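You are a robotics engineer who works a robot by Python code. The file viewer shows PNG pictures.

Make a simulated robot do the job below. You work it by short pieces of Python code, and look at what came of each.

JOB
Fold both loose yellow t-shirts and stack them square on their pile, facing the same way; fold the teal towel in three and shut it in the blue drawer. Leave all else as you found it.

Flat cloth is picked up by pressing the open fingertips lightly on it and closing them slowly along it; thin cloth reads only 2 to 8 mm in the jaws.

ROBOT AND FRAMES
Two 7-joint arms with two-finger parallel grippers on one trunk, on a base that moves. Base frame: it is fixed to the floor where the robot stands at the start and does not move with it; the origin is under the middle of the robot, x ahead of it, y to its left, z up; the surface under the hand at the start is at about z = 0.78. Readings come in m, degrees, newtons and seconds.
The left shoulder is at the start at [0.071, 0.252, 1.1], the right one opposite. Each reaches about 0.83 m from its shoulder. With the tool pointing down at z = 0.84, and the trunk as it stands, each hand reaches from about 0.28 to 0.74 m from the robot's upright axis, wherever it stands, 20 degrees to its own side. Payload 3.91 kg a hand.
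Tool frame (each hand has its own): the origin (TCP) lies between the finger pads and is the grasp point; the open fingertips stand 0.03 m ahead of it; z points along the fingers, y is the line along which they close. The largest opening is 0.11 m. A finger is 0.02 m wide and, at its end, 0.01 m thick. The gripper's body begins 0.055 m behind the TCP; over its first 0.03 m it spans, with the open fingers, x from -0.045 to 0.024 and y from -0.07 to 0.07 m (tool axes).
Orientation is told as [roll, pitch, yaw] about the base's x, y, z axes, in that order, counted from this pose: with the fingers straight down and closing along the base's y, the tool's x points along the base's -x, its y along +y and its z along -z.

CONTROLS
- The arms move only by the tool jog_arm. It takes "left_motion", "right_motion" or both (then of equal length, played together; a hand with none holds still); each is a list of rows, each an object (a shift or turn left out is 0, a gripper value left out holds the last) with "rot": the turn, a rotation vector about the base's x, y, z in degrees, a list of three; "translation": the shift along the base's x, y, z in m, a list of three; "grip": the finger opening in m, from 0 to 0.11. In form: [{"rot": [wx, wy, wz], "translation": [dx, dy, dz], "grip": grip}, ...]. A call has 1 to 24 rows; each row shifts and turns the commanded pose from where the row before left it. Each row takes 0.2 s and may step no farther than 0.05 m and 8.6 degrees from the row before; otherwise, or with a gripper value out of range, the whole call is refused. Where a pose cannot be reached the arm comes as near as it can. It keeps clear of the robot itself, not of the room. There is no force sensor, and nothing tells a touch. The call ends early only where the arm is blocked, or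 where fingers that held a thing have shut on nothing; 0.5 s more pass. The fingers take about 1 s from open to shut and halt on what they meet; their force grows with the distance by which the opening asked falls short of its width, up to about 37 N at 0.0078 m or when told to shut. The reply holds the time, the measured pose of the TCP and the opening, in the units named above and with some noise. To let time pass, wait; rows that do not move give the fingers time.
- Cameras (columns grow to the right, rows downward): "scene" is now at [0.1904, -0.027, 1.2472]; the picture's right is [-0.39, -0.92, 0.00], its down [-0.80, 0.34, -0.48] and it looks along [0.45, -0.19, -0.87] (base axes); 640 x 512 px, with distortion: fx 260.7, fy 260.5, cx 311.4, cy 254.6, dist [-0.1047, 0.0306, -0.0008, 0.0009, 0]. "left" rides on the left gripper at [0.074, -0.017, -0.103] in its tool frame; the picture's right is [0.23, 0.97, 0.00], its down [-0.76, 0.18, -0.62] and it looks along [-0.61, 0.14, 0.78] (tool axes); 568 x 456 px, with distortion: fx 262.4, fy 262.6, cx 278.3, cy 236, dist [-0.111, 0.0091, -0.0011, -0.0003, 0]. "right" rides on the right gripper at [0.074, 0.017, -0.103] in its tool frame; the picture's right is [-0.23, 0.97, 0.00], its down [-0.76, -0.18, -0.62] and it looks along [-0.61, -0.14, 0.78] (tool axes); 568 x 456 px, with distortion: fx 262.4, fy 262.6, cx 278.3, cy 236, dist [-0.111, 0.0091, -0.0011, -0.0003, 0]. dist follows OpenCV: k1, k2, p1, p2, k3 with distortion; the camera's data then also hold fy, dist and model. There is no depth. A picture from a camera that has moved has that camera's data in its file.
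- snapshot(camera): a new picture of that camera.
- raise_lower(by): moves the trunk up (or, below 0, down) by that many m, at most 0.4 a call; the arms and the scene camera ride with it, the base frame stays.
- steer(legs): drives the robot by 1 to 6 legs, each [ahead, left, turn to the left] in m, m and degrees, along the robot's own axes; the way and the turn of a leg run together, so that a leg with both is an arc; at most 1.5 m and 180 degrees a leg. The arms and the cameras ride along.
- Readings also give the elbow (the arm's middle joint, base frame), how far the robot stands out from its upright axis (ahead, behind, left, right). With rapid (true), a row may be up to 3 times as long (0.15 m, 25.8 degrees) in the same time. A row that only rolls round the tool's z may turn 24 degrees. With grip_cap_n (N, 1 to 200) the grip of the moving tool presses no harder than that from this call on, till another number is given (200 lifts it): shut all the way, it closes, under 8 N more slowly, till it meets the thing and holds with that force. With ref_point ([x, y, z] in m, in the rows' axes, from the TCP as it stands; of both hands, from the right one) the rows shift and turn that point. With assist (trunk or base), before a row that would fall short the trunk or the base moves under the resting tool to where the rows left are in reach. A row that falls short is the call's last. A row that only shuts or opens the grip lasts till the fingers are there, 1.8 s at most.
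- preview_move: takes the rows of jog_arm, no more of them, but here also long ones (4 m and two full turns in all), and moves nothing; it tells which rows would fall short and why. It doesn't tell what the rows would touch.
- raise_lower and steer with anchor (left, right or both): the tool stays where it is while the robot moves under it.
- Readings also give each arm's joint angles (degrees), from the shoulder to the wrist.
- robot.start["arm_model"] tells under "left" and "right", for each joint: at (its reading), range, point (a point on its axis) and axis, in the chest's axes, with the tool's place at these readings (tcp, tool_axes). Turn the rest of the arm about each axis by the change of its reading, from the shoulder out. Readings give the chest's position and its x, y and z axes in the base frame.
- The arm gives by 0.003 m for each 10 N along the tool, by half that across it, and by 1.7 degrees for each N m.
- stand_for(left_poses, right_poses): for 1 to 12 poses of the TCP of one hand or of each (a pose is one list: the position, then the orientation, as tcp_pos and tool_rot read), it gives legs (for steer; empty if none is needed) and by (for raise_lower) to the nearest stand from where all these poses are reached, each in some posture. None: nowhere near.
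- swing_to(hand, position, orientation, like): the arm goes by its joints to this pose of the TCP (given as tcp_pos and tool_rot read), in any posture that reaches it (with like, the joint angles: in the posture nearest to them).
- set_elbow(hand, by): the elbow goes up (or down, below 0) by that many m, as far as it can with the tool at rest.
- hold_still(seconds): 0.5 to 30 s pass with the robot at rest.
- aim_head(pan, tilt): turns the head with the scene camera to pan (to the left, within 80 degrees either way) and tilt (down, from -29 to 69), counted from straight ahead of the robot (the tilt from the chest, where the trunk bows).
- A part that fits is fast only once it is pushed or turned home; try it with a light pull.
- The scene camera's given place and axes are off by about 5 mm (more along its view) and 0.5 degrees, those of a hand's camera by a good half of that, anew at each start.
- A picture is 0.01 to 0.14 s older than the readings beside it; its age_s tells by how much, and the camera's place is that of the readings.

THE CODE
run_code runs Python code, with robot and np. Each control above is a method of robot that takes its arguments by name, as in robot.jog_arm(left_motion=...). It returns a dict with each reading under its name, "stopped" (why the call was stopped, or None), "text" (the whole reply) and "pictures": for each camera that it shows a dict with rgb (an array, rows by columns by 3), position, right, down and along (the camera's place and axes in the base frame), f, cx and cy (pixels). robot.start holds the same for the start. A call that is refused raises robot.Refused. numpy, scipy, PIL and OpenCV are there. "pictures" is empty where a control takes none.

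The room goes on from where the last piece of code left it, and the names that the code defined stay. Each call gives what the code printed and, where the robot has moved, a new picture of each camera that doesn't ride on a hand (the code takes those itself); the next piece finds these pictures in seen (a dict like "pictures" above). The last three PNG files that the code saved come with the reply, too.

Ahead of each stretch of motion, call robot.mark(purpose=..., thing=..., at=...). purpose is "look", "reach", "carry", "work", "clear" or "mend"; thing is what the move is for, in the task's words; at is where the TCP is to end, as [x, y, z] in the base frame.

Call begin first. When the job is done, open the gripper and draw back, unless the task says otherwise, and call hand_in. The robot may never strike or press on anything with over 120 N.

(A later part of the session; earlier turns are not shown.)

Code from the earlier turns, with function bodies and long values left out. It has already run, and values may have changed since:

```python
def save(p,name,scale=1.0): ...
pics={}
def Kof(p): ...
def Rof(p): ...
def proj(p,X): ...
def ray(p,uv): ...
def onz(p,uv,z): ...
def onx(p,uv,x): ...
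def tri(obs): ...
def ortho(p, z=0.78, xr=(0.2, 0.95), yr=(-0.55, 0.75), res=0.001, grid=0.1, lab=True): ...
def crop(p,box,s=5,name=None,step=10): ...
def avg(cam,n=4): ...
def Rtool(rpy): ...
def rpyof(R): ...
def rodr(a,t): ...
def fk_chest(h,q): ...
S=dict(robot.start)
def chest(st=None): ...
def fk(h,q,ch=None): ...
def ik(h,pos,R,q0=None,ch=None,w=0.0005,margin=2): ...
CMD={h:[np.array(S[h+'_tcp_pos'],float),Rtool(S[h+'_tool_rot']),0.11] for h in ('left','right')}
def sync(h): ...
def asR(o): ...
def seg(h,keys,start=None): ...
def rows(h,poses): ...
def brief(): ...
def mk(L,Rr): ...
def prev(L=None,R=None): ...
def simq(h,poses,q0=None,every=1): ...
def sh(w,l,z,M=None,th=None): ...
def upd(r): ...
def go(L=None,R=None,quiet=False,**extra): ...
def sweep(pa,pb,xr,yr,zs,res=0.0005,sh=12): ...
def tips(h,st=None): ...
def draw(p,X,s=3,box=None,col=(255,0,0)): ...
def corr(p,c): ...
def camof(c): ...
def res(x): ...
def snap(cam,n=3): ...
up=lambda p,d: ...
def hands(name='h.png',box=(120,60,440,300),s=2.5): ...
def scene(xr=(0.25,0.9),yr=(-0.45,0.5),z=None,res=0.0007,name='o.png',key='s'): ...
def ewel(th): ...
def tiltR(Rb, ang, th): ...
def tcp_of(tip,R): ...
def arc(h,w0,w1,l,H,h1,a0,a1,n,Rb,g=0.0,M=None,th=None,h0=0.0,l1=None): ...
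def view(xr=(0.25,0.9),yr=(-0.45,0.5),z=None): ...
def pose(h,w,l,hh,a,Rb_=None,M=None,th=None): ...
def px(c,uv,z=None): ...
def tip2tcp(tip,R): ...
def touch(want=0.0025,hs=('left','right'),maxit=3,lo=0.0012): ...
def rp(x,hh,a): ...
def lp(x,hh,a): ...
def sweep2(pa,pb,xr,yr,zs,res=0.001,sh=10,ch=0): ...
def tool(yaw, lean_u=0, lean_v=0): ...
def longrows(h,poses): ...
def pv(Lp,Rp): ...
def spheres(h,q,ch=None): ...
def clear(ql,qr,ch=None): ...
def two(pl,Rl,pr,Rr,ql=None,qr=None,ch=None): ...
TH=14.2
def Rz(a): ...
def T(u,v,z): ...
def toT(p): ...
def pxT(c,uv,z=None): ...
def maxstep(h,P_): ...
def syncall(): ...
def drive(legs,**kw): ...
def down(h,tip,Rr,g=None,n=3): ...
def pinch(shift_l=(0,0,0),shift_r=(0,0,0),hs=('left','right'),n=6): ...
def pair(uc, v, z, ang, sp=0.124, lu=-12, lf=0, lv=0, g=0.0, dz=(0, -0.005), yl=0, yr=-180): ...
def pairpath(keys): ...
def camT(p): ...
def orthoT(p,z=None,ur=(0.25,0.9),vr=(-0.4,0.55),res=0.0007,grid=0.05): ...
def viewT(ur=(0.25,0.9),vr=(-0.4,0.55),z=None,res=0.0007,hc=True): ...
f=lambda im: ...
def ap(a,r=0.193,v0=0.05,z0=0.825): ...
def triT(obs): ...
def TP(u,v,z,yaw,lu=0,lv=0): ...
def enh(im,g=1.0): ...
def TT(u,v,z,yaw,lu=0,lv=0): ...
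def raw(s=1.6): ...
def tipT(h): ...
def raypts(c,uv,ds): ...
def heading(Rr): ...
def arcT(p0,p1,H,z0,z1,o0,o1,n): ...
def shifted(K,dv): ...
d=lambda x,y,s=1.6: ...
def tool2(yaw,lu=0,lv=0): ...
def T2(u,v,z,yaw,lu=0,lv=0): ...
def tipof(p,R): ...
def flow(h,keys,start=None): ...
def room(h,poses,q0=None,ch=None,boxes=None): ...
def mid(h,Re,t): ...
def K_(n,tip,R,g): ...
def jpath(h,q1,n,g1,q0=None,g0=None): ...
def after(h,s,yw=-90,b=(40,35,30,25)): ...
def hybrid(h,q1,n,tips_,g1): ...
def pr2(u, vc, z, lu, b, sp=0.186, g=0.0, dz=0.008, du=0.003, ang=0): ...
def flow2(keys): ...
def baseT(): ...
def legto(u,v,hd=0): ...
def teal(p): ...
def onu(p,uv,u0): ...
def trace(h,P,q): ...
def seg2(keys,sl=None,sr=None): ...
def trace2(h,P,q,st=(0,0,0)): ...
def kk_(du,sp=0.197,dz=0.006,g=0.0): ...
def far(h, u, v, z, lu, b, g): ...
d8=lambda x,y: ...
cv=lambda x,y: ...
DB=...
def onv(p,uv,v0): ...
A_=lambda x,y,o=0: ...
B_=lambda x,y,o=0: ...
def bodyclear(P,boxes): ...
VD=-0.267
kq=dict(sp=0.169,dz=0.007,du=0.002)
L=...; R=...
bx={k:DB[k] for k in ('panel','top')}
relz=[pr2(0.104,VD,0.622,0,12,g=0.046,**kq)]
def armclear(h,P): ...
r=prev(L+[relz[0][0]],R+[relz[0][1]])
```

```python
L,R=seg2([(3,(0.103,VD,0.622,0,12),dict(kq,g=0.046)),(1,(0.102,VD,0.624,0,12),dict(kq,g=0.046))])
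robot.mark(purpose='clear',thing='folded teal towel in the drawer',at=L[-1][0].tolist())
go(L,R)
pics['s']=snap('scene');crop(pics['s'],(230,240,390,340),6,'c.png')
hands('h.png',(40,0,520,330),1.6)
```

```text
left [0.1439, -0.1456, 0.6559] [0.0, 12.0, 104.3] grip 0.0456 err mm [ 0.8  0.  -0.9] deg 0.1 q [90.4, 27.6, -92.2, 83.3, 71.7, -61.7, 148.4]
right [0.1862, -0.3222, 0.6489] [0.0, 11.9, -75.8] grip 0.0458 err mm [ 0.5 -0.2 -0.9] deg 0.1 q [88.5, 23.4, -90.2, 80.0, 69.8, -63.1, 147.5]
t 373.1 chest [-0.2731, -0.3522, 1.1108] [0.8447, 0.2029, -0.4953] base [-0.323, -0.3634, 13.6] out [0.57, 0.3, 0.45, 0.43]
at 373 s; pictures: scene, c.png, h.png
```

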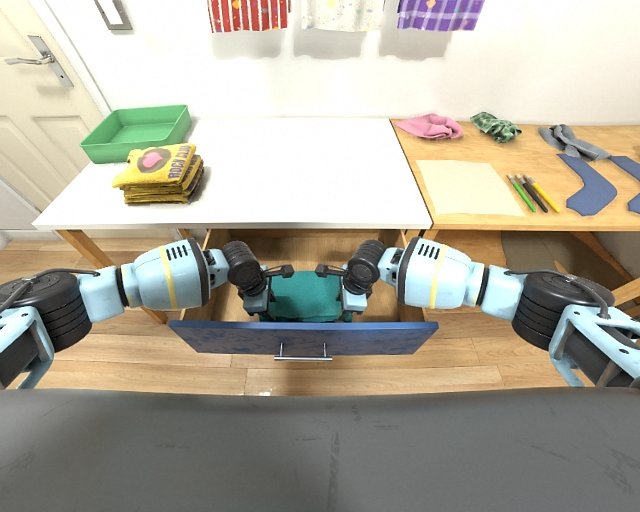

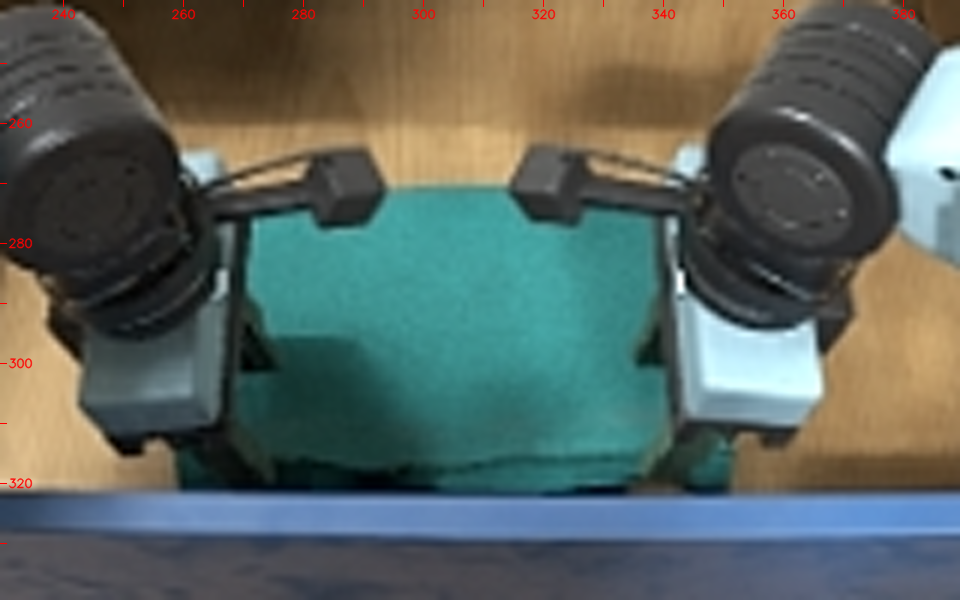

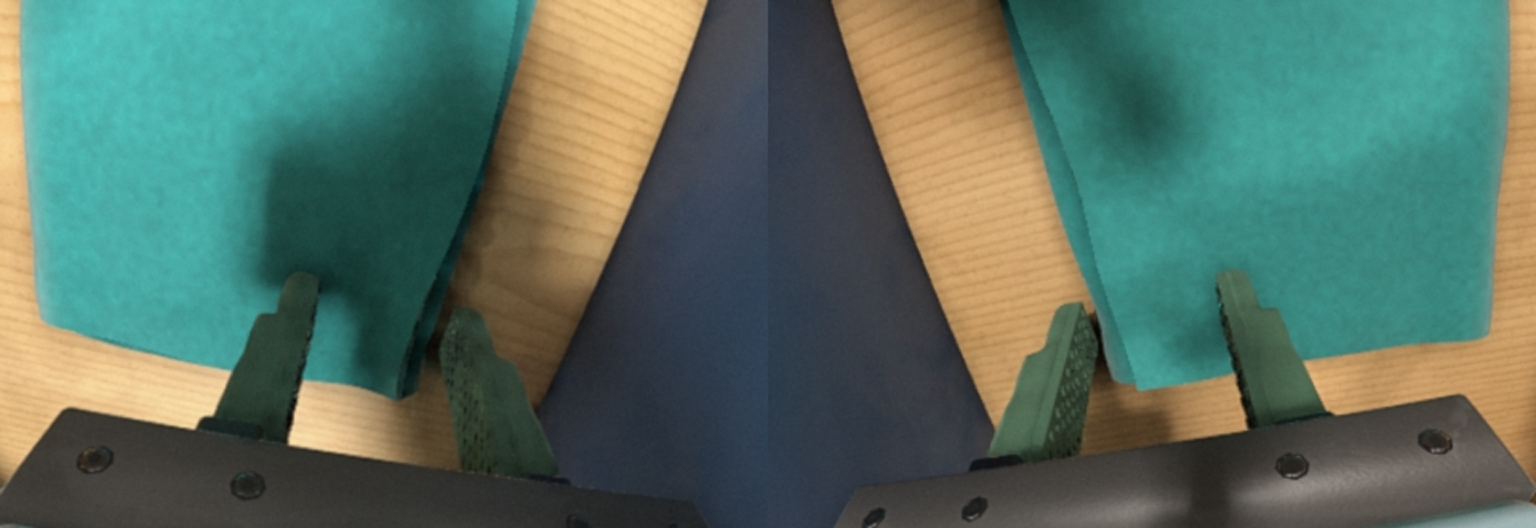

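```python
pics['in_l']=pics['l'];pics['in_r']=pics['r']
L,R=flow2([(2,(0.108,VD,0.665,0,12),dict(kq,g=0.046)),(7,(0.105,VD,0.81,-5,16),dict(kq,sp=0.2,g=0.046))])
print(bodyclear(L,bx),bodyclear(R,bx),maxstep('left',L))
r=prev(L,R)
if 'every row' in r['text']:
    robot.mark(purpose='clear',thing='folded teal towel in the drawer',at=L[-1][0].tolist())
    go(L,R)
    pics['s']=snap('scene');crop(pics['s'],(200,200,420,360),4.5,'c.png')
    hands('h.png',(60,0,520,330),1.65)
    save(np.hstack([orthoT(pics['l'],0.603,(0.0,0.3),(-0.3,-0.08),0.0005),orthoT(pics['r'],0.596,(0.0,0.3),(-0.47,-0.25),0.0005)]),'o.png')
```

```text
{'panel': (0.027, 0), 'top': (0.087, 1)} {'panel': (0.025, 0), 'top': (0.089, 1)} (np.float64(0.034), np.float64(1.3))
preview: every row is in reach
left [0.1394, -0.1283, 0.8415] [-5.2, 15.8, 102.9] grip 0.0456 err mm [ 0.1  0.2 -0.7] deg 0.2 q [104.3, 39.6, -83.8, 106.0, 79.5, -73.3, 155.7]
right [0.1914, -0.3387, 0.8351] [4.8, 16.0, -74.7] grip 0.0458 err mm [ 1.   0.2 -0.1] deg 0.4 q [101.2, 35.1, -80.7, 103.6, 77.3, -75.5, 155.6]
t 375.1 chest [-0.273, -0.3521, 1.1111] [0.8447, 0.2028, -0.4954] base [-0.3229, -0.3634, 13.6] out [0.56, 0.3, 0.51, 0.49]
at 375 s; pictures: scene, c.png, h.png, o.png
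```

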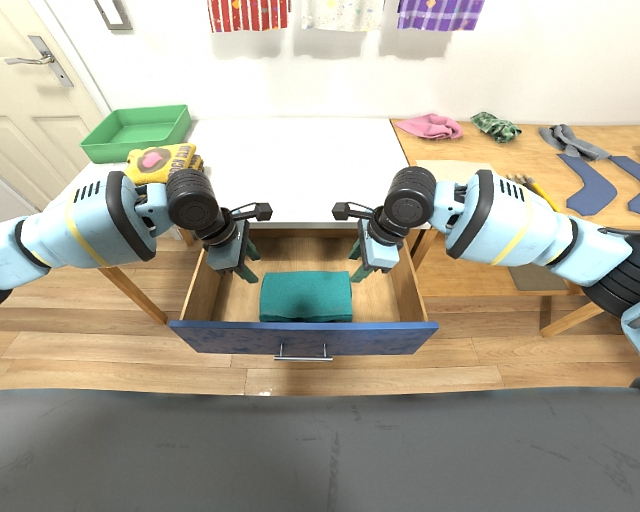

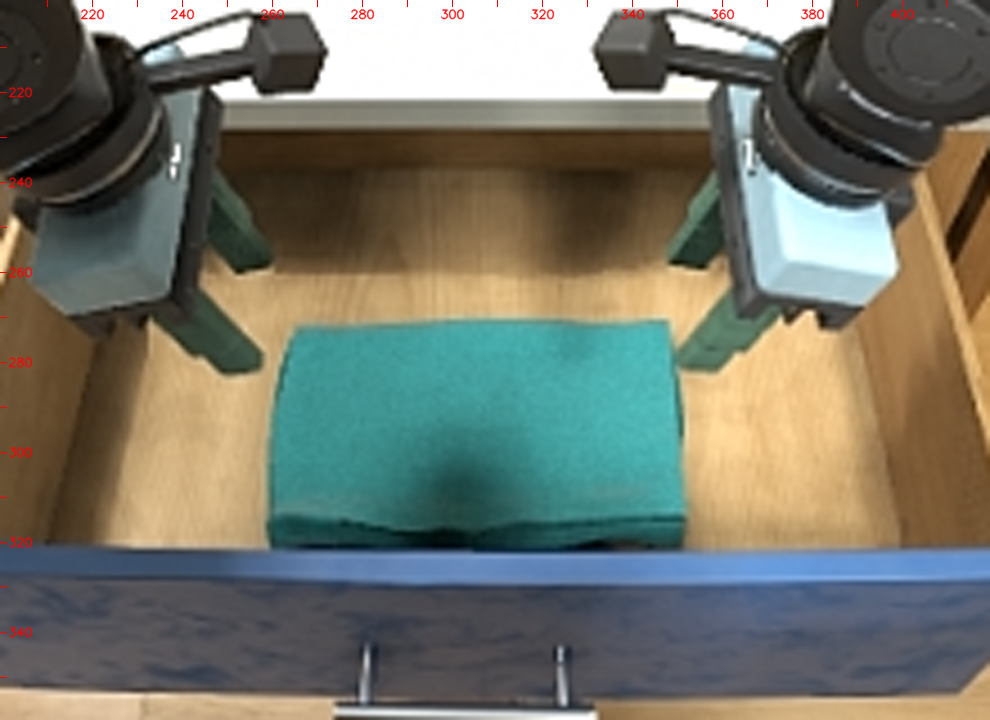

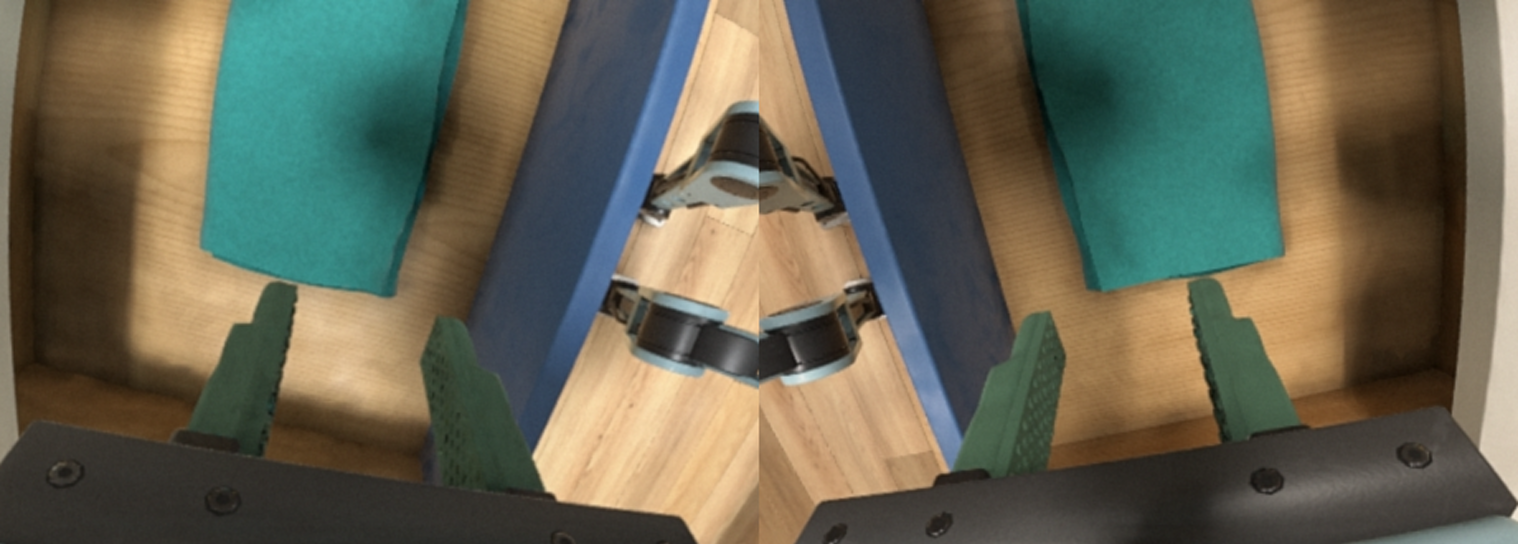

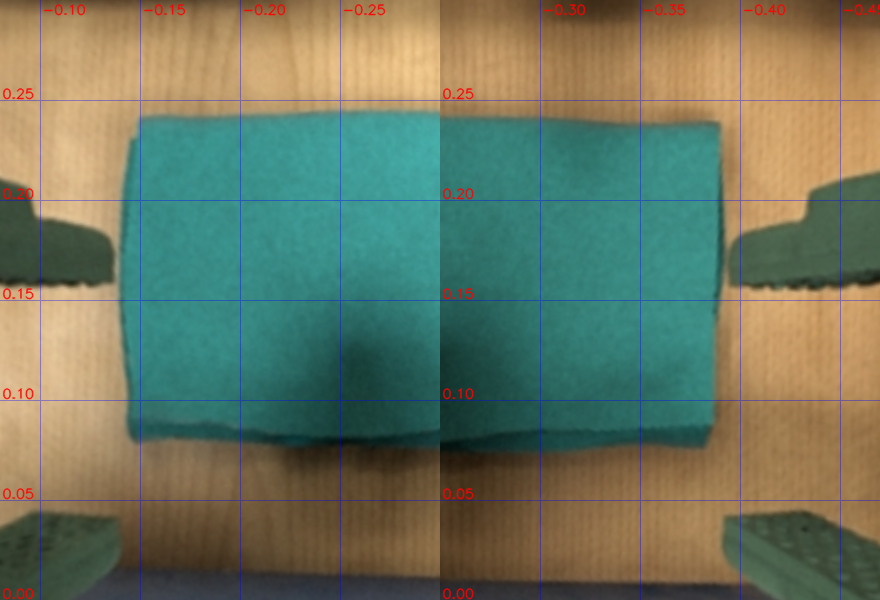

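```python
VP=-0.262;ZP=0.708
R=flow('right',[(5,*T2(0.01,-0.345,0.825,-90,-20,-21),0.025),(9,*T2(-0.045,-0.30,0.775,-90,-40,-25),0.006),(13,*T2(-0.036,VP,ZP+0.004,-90,-55,-25),0.0)])
L=flow('left',[(10,*T2(0.02,-0.04,0.90,90,-8,18),0.046)]);L+= [L[-1]]*3
push=[(*T2(u,VP+(-0.017-u)*0.0227,ZP,-90,-57,-25),0.0) for u in (-0.017,0.08,0.18,0.28)]
print(maxstep('right',R),maxstep('left',L))
room('right',R,boxes={k:DB[k] for k in ('panel','handle','sideR')})
print(bodyclear(R,{k:DB[k] for k in ('panel','handle')}),bodyclear(push[-1:],{'top':DB['top']}))
r=prev(L+[L[-1]]*4,R+push)
if 'every row' in r['text']:
    robot.mark(purpose='reach',thing='blue drawer front',at=push[0][0].tolist())
    go(L,R)
    pics['s']=snap('scene');crop(pics['s'],(200,240,420,400),4.5,'c.png')
    pics['r']=snap('right');save(pics['r'],'h.png',1.4)
```

```text
(np.float64(0.028), np.float64(5.1)) (np.float64(0.018), np.float64(0.4))
right {'panel': (0.017, 12, 23), 'handle': (0.03, 12, 23), 'sideR': (0.163, 9, 6)} q [ 48.  29. -82. 125. -28. -66. 170.]
{'panel': (0.055, 12), 'handle': (0.071, 12)} {'top': (0.006, 0)}
preview: every row is in reach
left [0.0238, -0.0253, 0.9275] [-8.1, 17.8, 101.8] grip 0.0456 err mm [ 0.7  0.6 -0.8] deg 0.3 q [109.2, 70.0, -77.0, 129.7, 91.8, -75.3, 148.6]
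right [0.0108, -0.2801, 0.7269] [57.4, 14.2, -55.2] grip 0.0 err mm [-0.1  0.5 -0.7] deg 0.4 q [35.1, 25.4, -68.7, 124.4, -27.9, -59.9, 157.2]
t 378.2 chest [-0.2732, -0.3522, 1.111] [0.8447, 0.2029, -0.4953] base [-0.323, -0.3634, 13.6] out [0.47, 0.3, 0.62, 0.44]
at 378 s; pictures: scene, c.png, h.png
```

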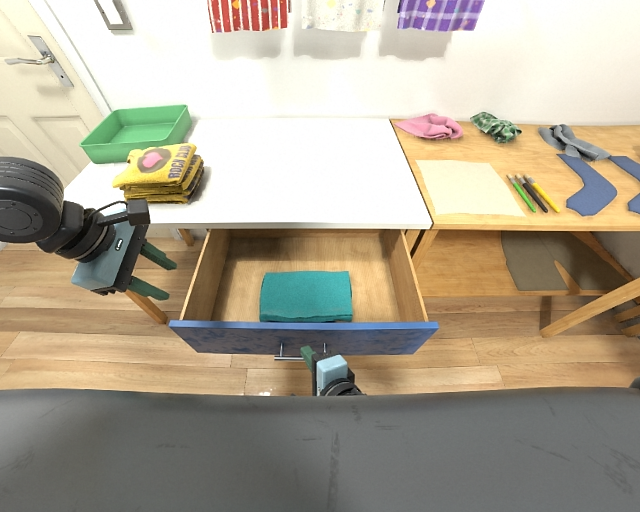

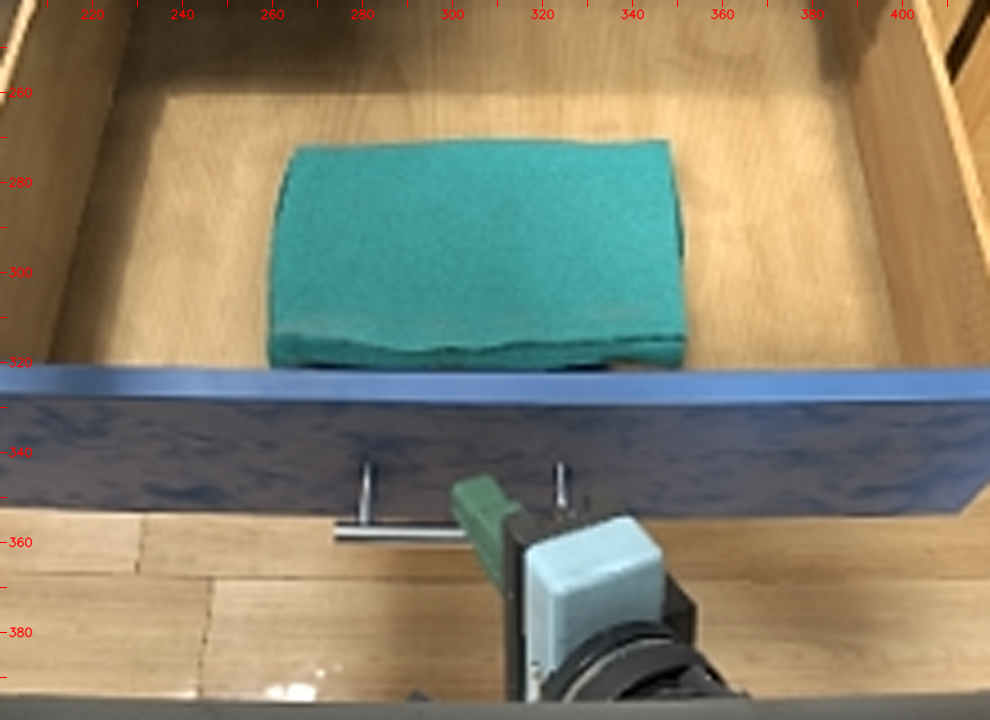

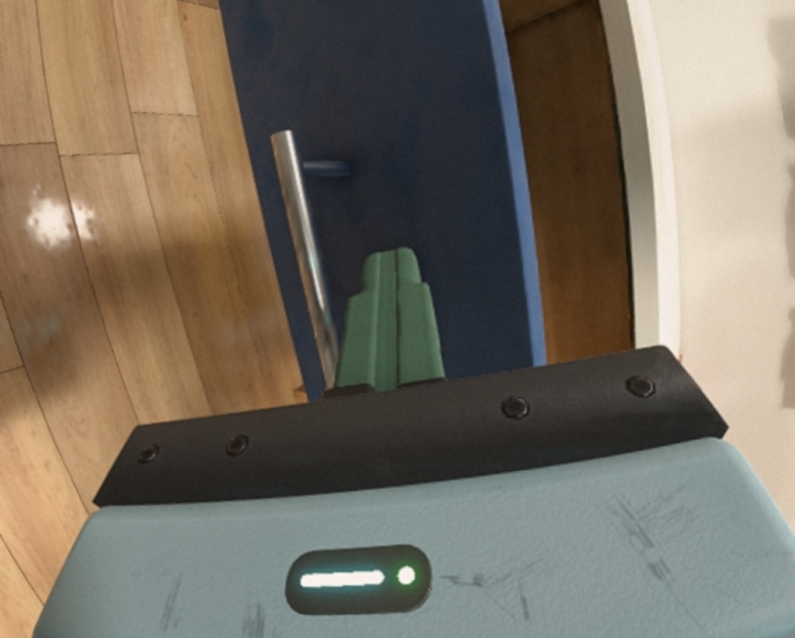

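```python
def pp(u):
    t=np.clip((u+0.017)/0.28,0,1); return (*T2(u,VP-(u+0.017)*0.0227,ZP,-90,-56-10*t,-25),0.0)
R=[pp(u) for u in (-0.026,-0.018,-0.011,-0.002,0.012,0.032,0.056,0.082,0.108,0.134,0.16,0.186,0.21,0.23,0.245,0.255)]
print(bodyclear([pp(0.272)],{'top':DB['top']}))
r=prev(None,R+[pp(0.285)])
if 'every row' in r['text']:
    robot.mark(purpose='work',thing='push the blue drawer shut',at=pp(0.272)[0].tolist())
    r=go(None,R,quiet=True); lag=lambda:toT(CMD['right'][0]-np.array(S['right_tcp_pos']))*1000
    print(lag().round(1),tipT('right'),r['stopped'])
    pics['s']=snap('scene');crop(pics['s'],(190,200,440,320),4,'c.png')
    pics['r']=snap('right');save(pics['r'],'h.png',1.4)
```

```text
{'top': (0.023, 0)}
preview: every row is in reach
[ 6.4 -2.1  3.1] [ 0.24830839 -0.26582279  0.70462176] None
at 382 s; pictures: scene, c.png, h.png
```

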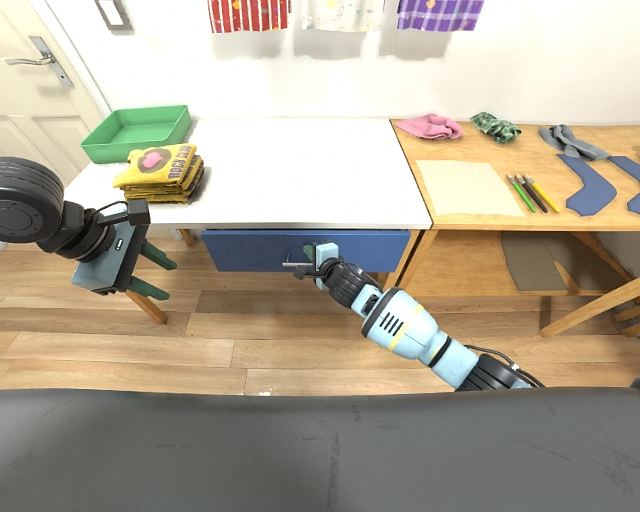

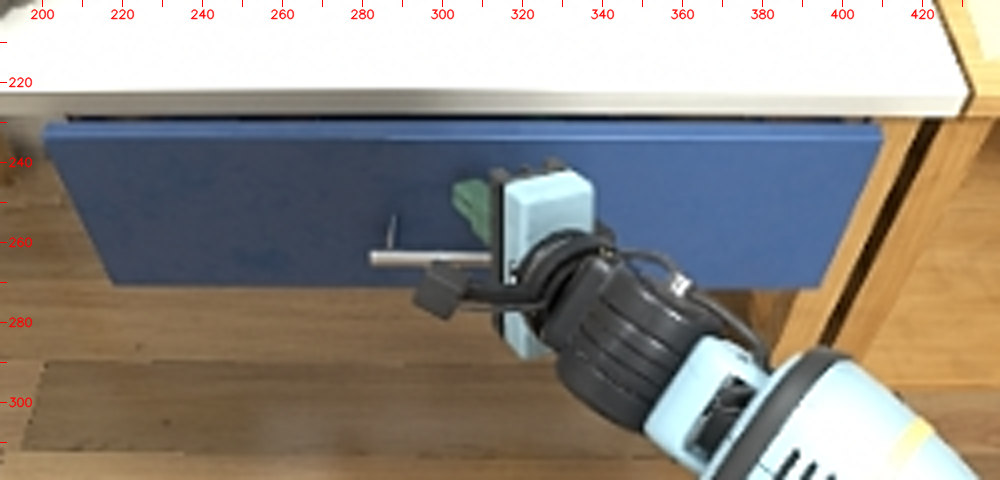

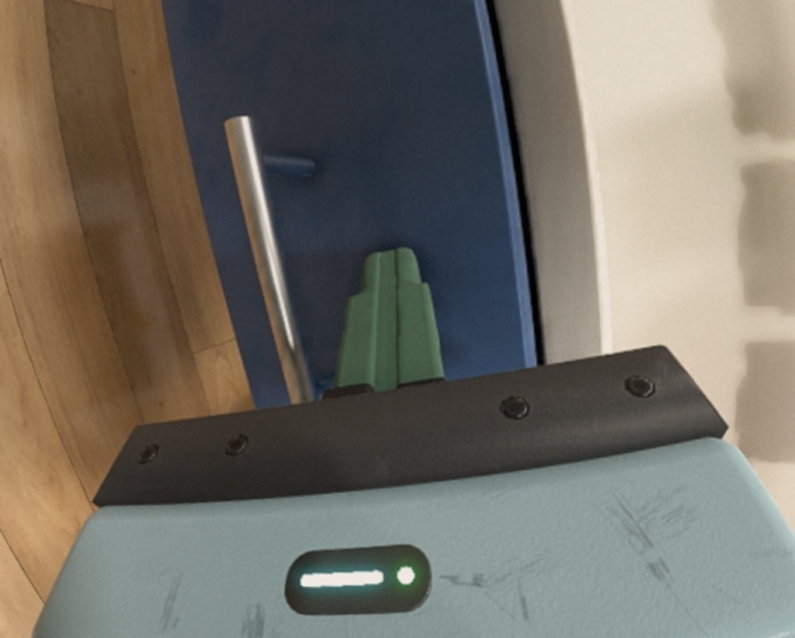

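```python
for steps in ((0.263,0.270,0.275,0.279),(0.283,),(0.287,),(0.291,)):
    r=go(None,[pp(u) for u in steps],quiet=True);e=lag();print(steps[-1],e.round(1),tipT('right').round(4),r['stopped'])
    if r['stopped'] or e[0]>9.5: break
pics['s']=snap('scene');crop(pics['s'],(190,200,440,320),4,'c.png')
pics['r']=snap('right');save(pics['r'],'h.png',1.4)
```

```text
0.279 [ 7.6 -2.4  3.6] [ 0.2712 -0.2662  0.7042] None
0.283 [11.5 -2.4  3.5] [ 0.2713 -0.2661  0.7043] None
at 383 s; pictures: scene, c.png, h.png
```

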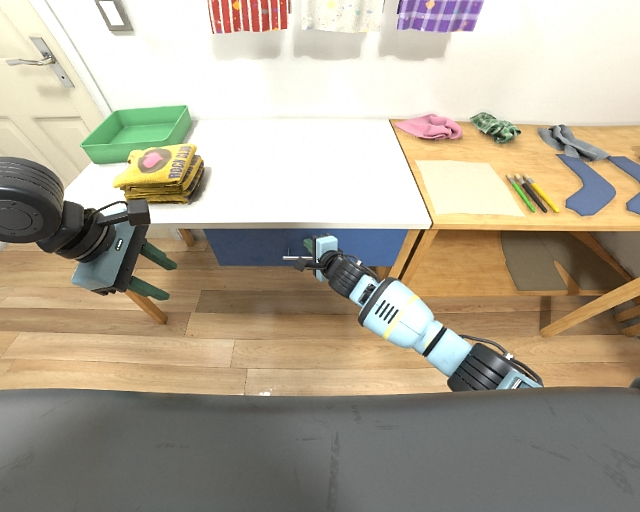

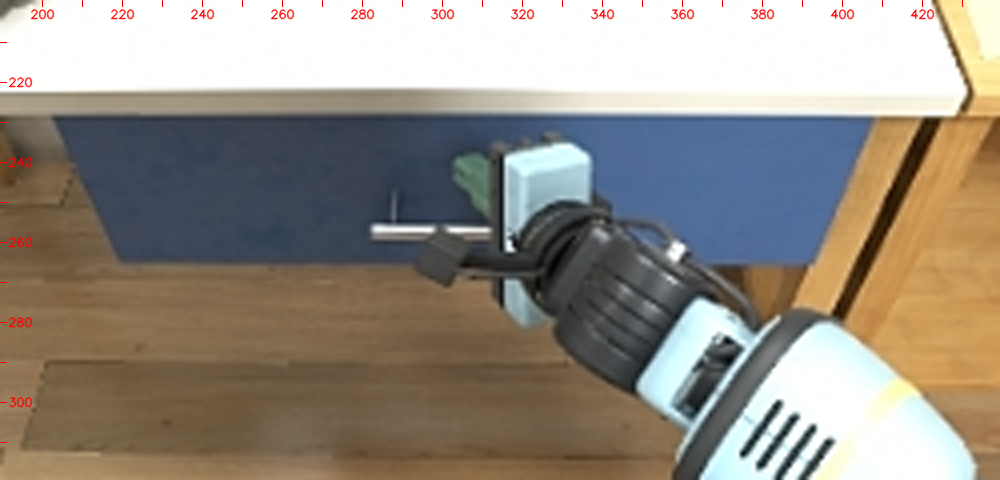

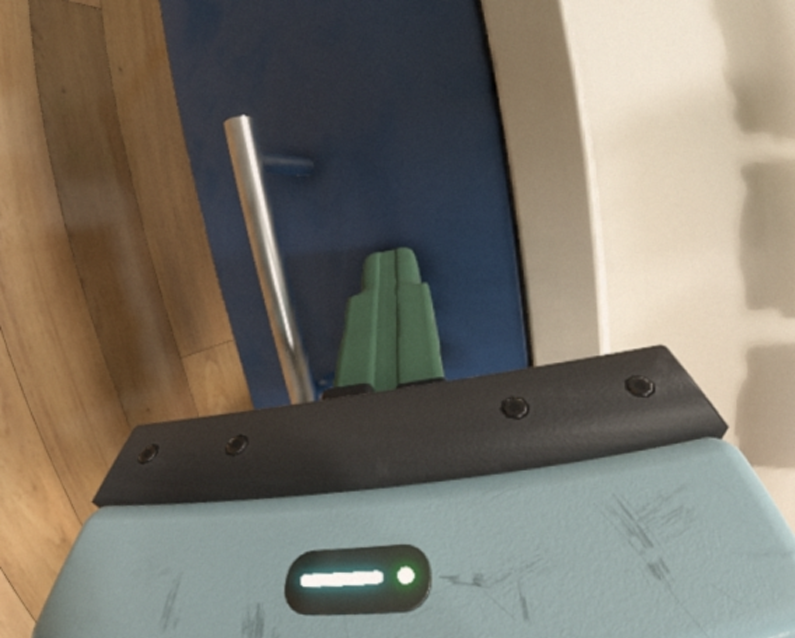

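```python
R=flow('right',[(2,*T2(0.255,-0.269,0.712,-90,-65,-25),0.0),(5,*T2(0.19,-0.30,0.745,-90,-56,-24),0.015),(13,*T2(0.05,-0.46,0.87,-90,-18,-18),0.046)])
print(maxstep('right',R))
r=prev(None,R)
if 'every row' in r['text']:
    robot.mark(purpose='clear',thing='blue drawer',at=R[-1][0].tolist())
    go(None,R)
    pics['s']=snap('scene',5);save(pics['s'],'s.png',1.8)
    crop(pics['s'],(70,95,230,215),6.5,'c.png')
    crop(pics['s'],(190,205,420,285),5,'d.png')
```

```text
(np.float64(0.035), np.float64(4.8))
preview: every row is in reach
left [0.0236, -0.0257, 0.9277] [-8.1, 17.8, 101.8] grip 0.0456 err mm [ 0.5  0.2 -0.6] deg 0.3 q [109.2, 70.0, -77.0, 129.7, 91.8, -75.3, 148.6]
right [0.1543, -0.4447, 0.897] [18.6, 17.1, -70.3] grip 0.0458 err mm [-0.7  0.1 -0.1] deg 0.3 q [69.7, 46.8, -37.1, 130.4, 64.4, -94.1, 148.0]
t 386.5 chest [-0.2733, -0.3521, 1.1111] [0.8448, 0.2029, -0.4952] base [-0.3221, -0.3654, 13.7] out [0.49, 0.3, 0.62, 0.56]
at 387 s; pictures: scene, s.png, c.png, d.png
```

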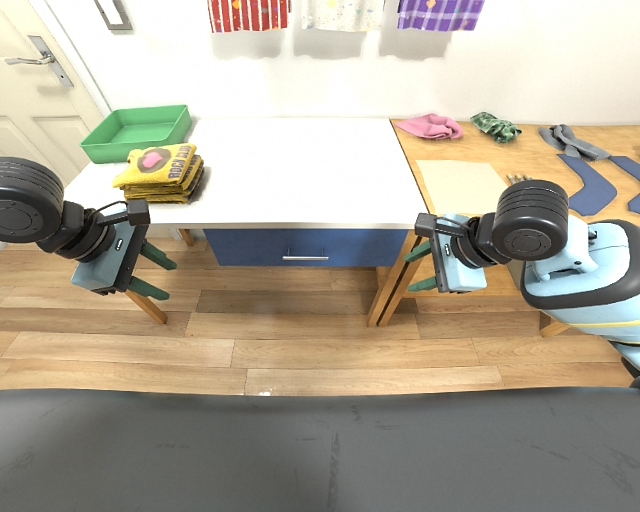

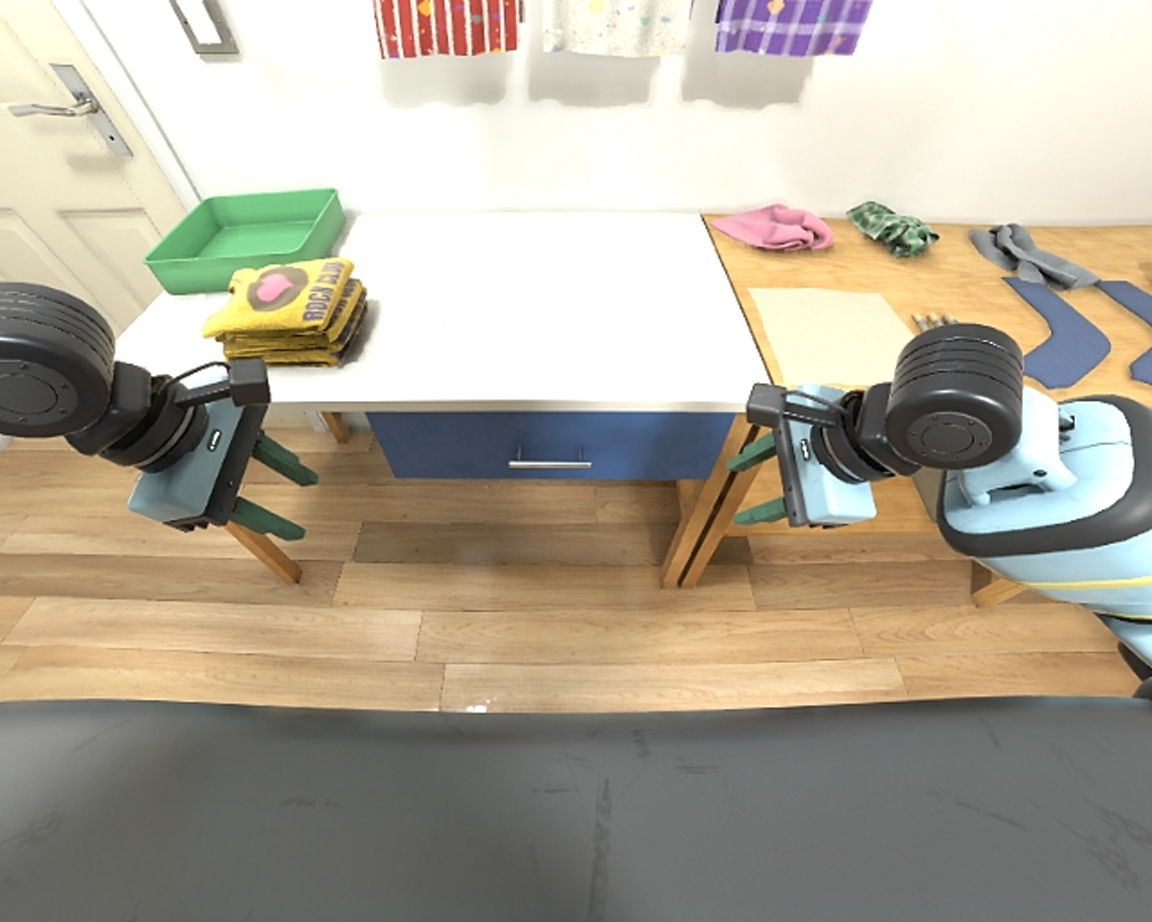

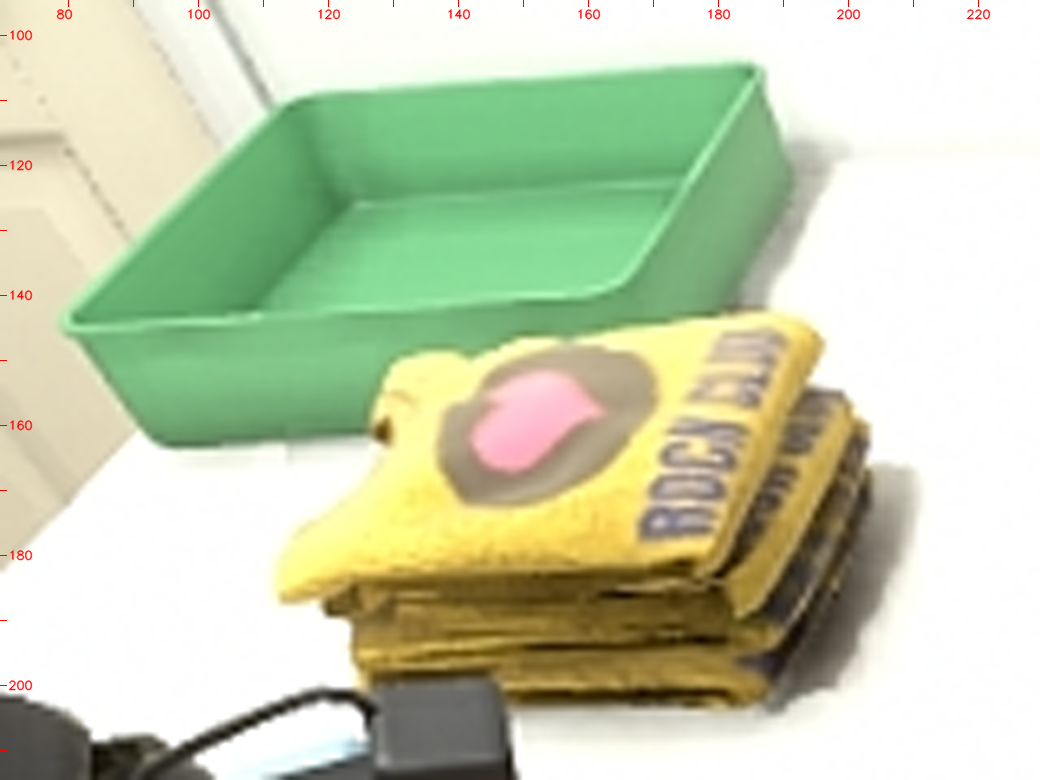

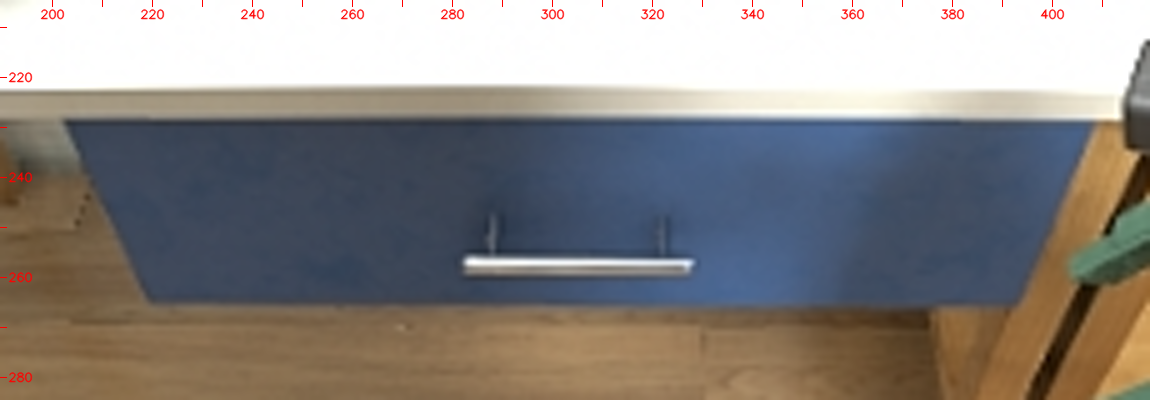

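```python
print('handle before',pxT('dr_s',(284.5,255.6),0.663).round(3),pxT('dr_s',(329.7,256.5),0.663).round(3))
print('handle now   ',pxT('s',(282.5,257.4),0.663).round(3),pxT('s',(328,257.6),0.663).round(3))
print('red towel corner (was 0.765,0.002,1.104)',onu(pics['s'],(381/1.8,58/1.8),0.765).round(3))
print('basket rim corners (was u .575-.875, v .205-.505)',pxT('s',(80,144),0.857).round(3),pxT('s',(165,140),0.857).round(3),pxT('s',(186,105),0.857).round(3))
print('near fold corners top to bottom',[onu(pics['s'],uv,0.36).round(3) for uv in ((180,181),(184,188),(189,193),(188,201))])
print('far fold corners top to bottom',[onu(pics['s'],uv,0.53).round(3) for uv in ((195.5,146),(200,157),(203,161),(203.5,168))])
```

```text
handle before [ 0.246 -0.203  0.663] [ 0.243 -0.334  0.663]
handle now    [ 0.247 -0.203  0.663] [ 0.244 -0.334  0.663]
red towel corner (was 0.765,0.002,1.104) [0.765 0.002 1.102]
basket rim corners (was u .575-.875, v .205-.505) [0.591 0.485 0.857] [0.586 0.183 0.857] [0.864 0.198 0.857]
near fold corners top to bottom [array([0.36 , 0.06 , 0.856]), array([0.36 , 0.058, 0.833]), array([0.36 , 0.05 , 0.816]), array([0.36 , 0.063, 0.787])]
far fold corners top to bottom [array([0.53 , 0.063, 0.861]), array([0.53 , 0.061, 0.823]), array([0.53 , 0.056, 0.808]), array([0.53 , 0.062, 0.783])]
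at 387 s; pictures: none, as the robot has not moved
```

```python
save(np.hstack([orthoT(pics['ac'],0.857,(0.52,0.95),(0.12,0.58),0.001),orthoT(pics['s'],0.857,(0.52,0.95),(0.12,0.58),0.001),orthoT(pics['hang1'],0.857,(0.52,0.95),(0.12,0.58),0.001)]),'o.png')
```

```text
at 387 s; pictures: o.png
```

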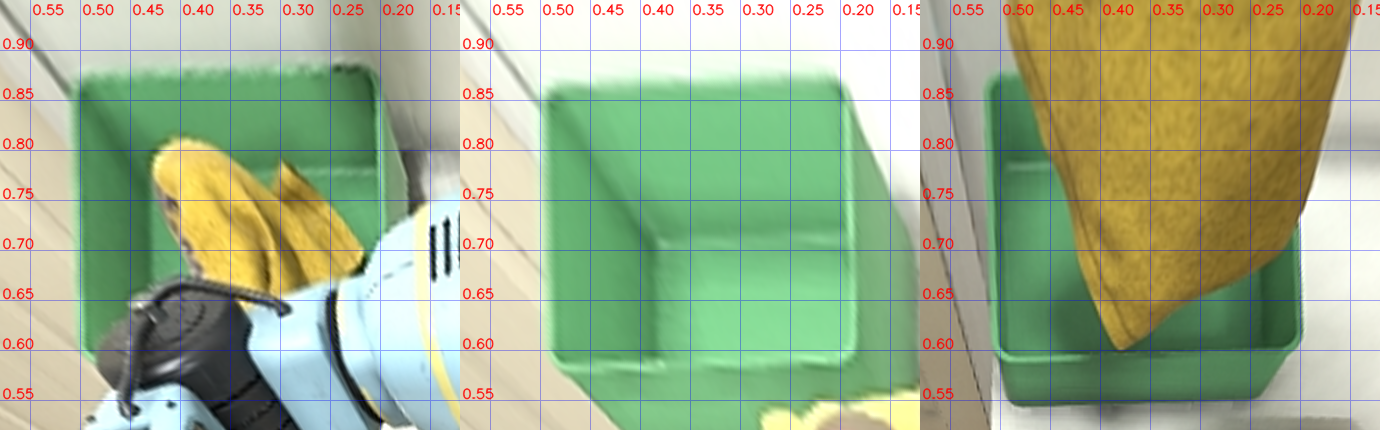

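Request:
hand_in()

```text
Handed in.
```

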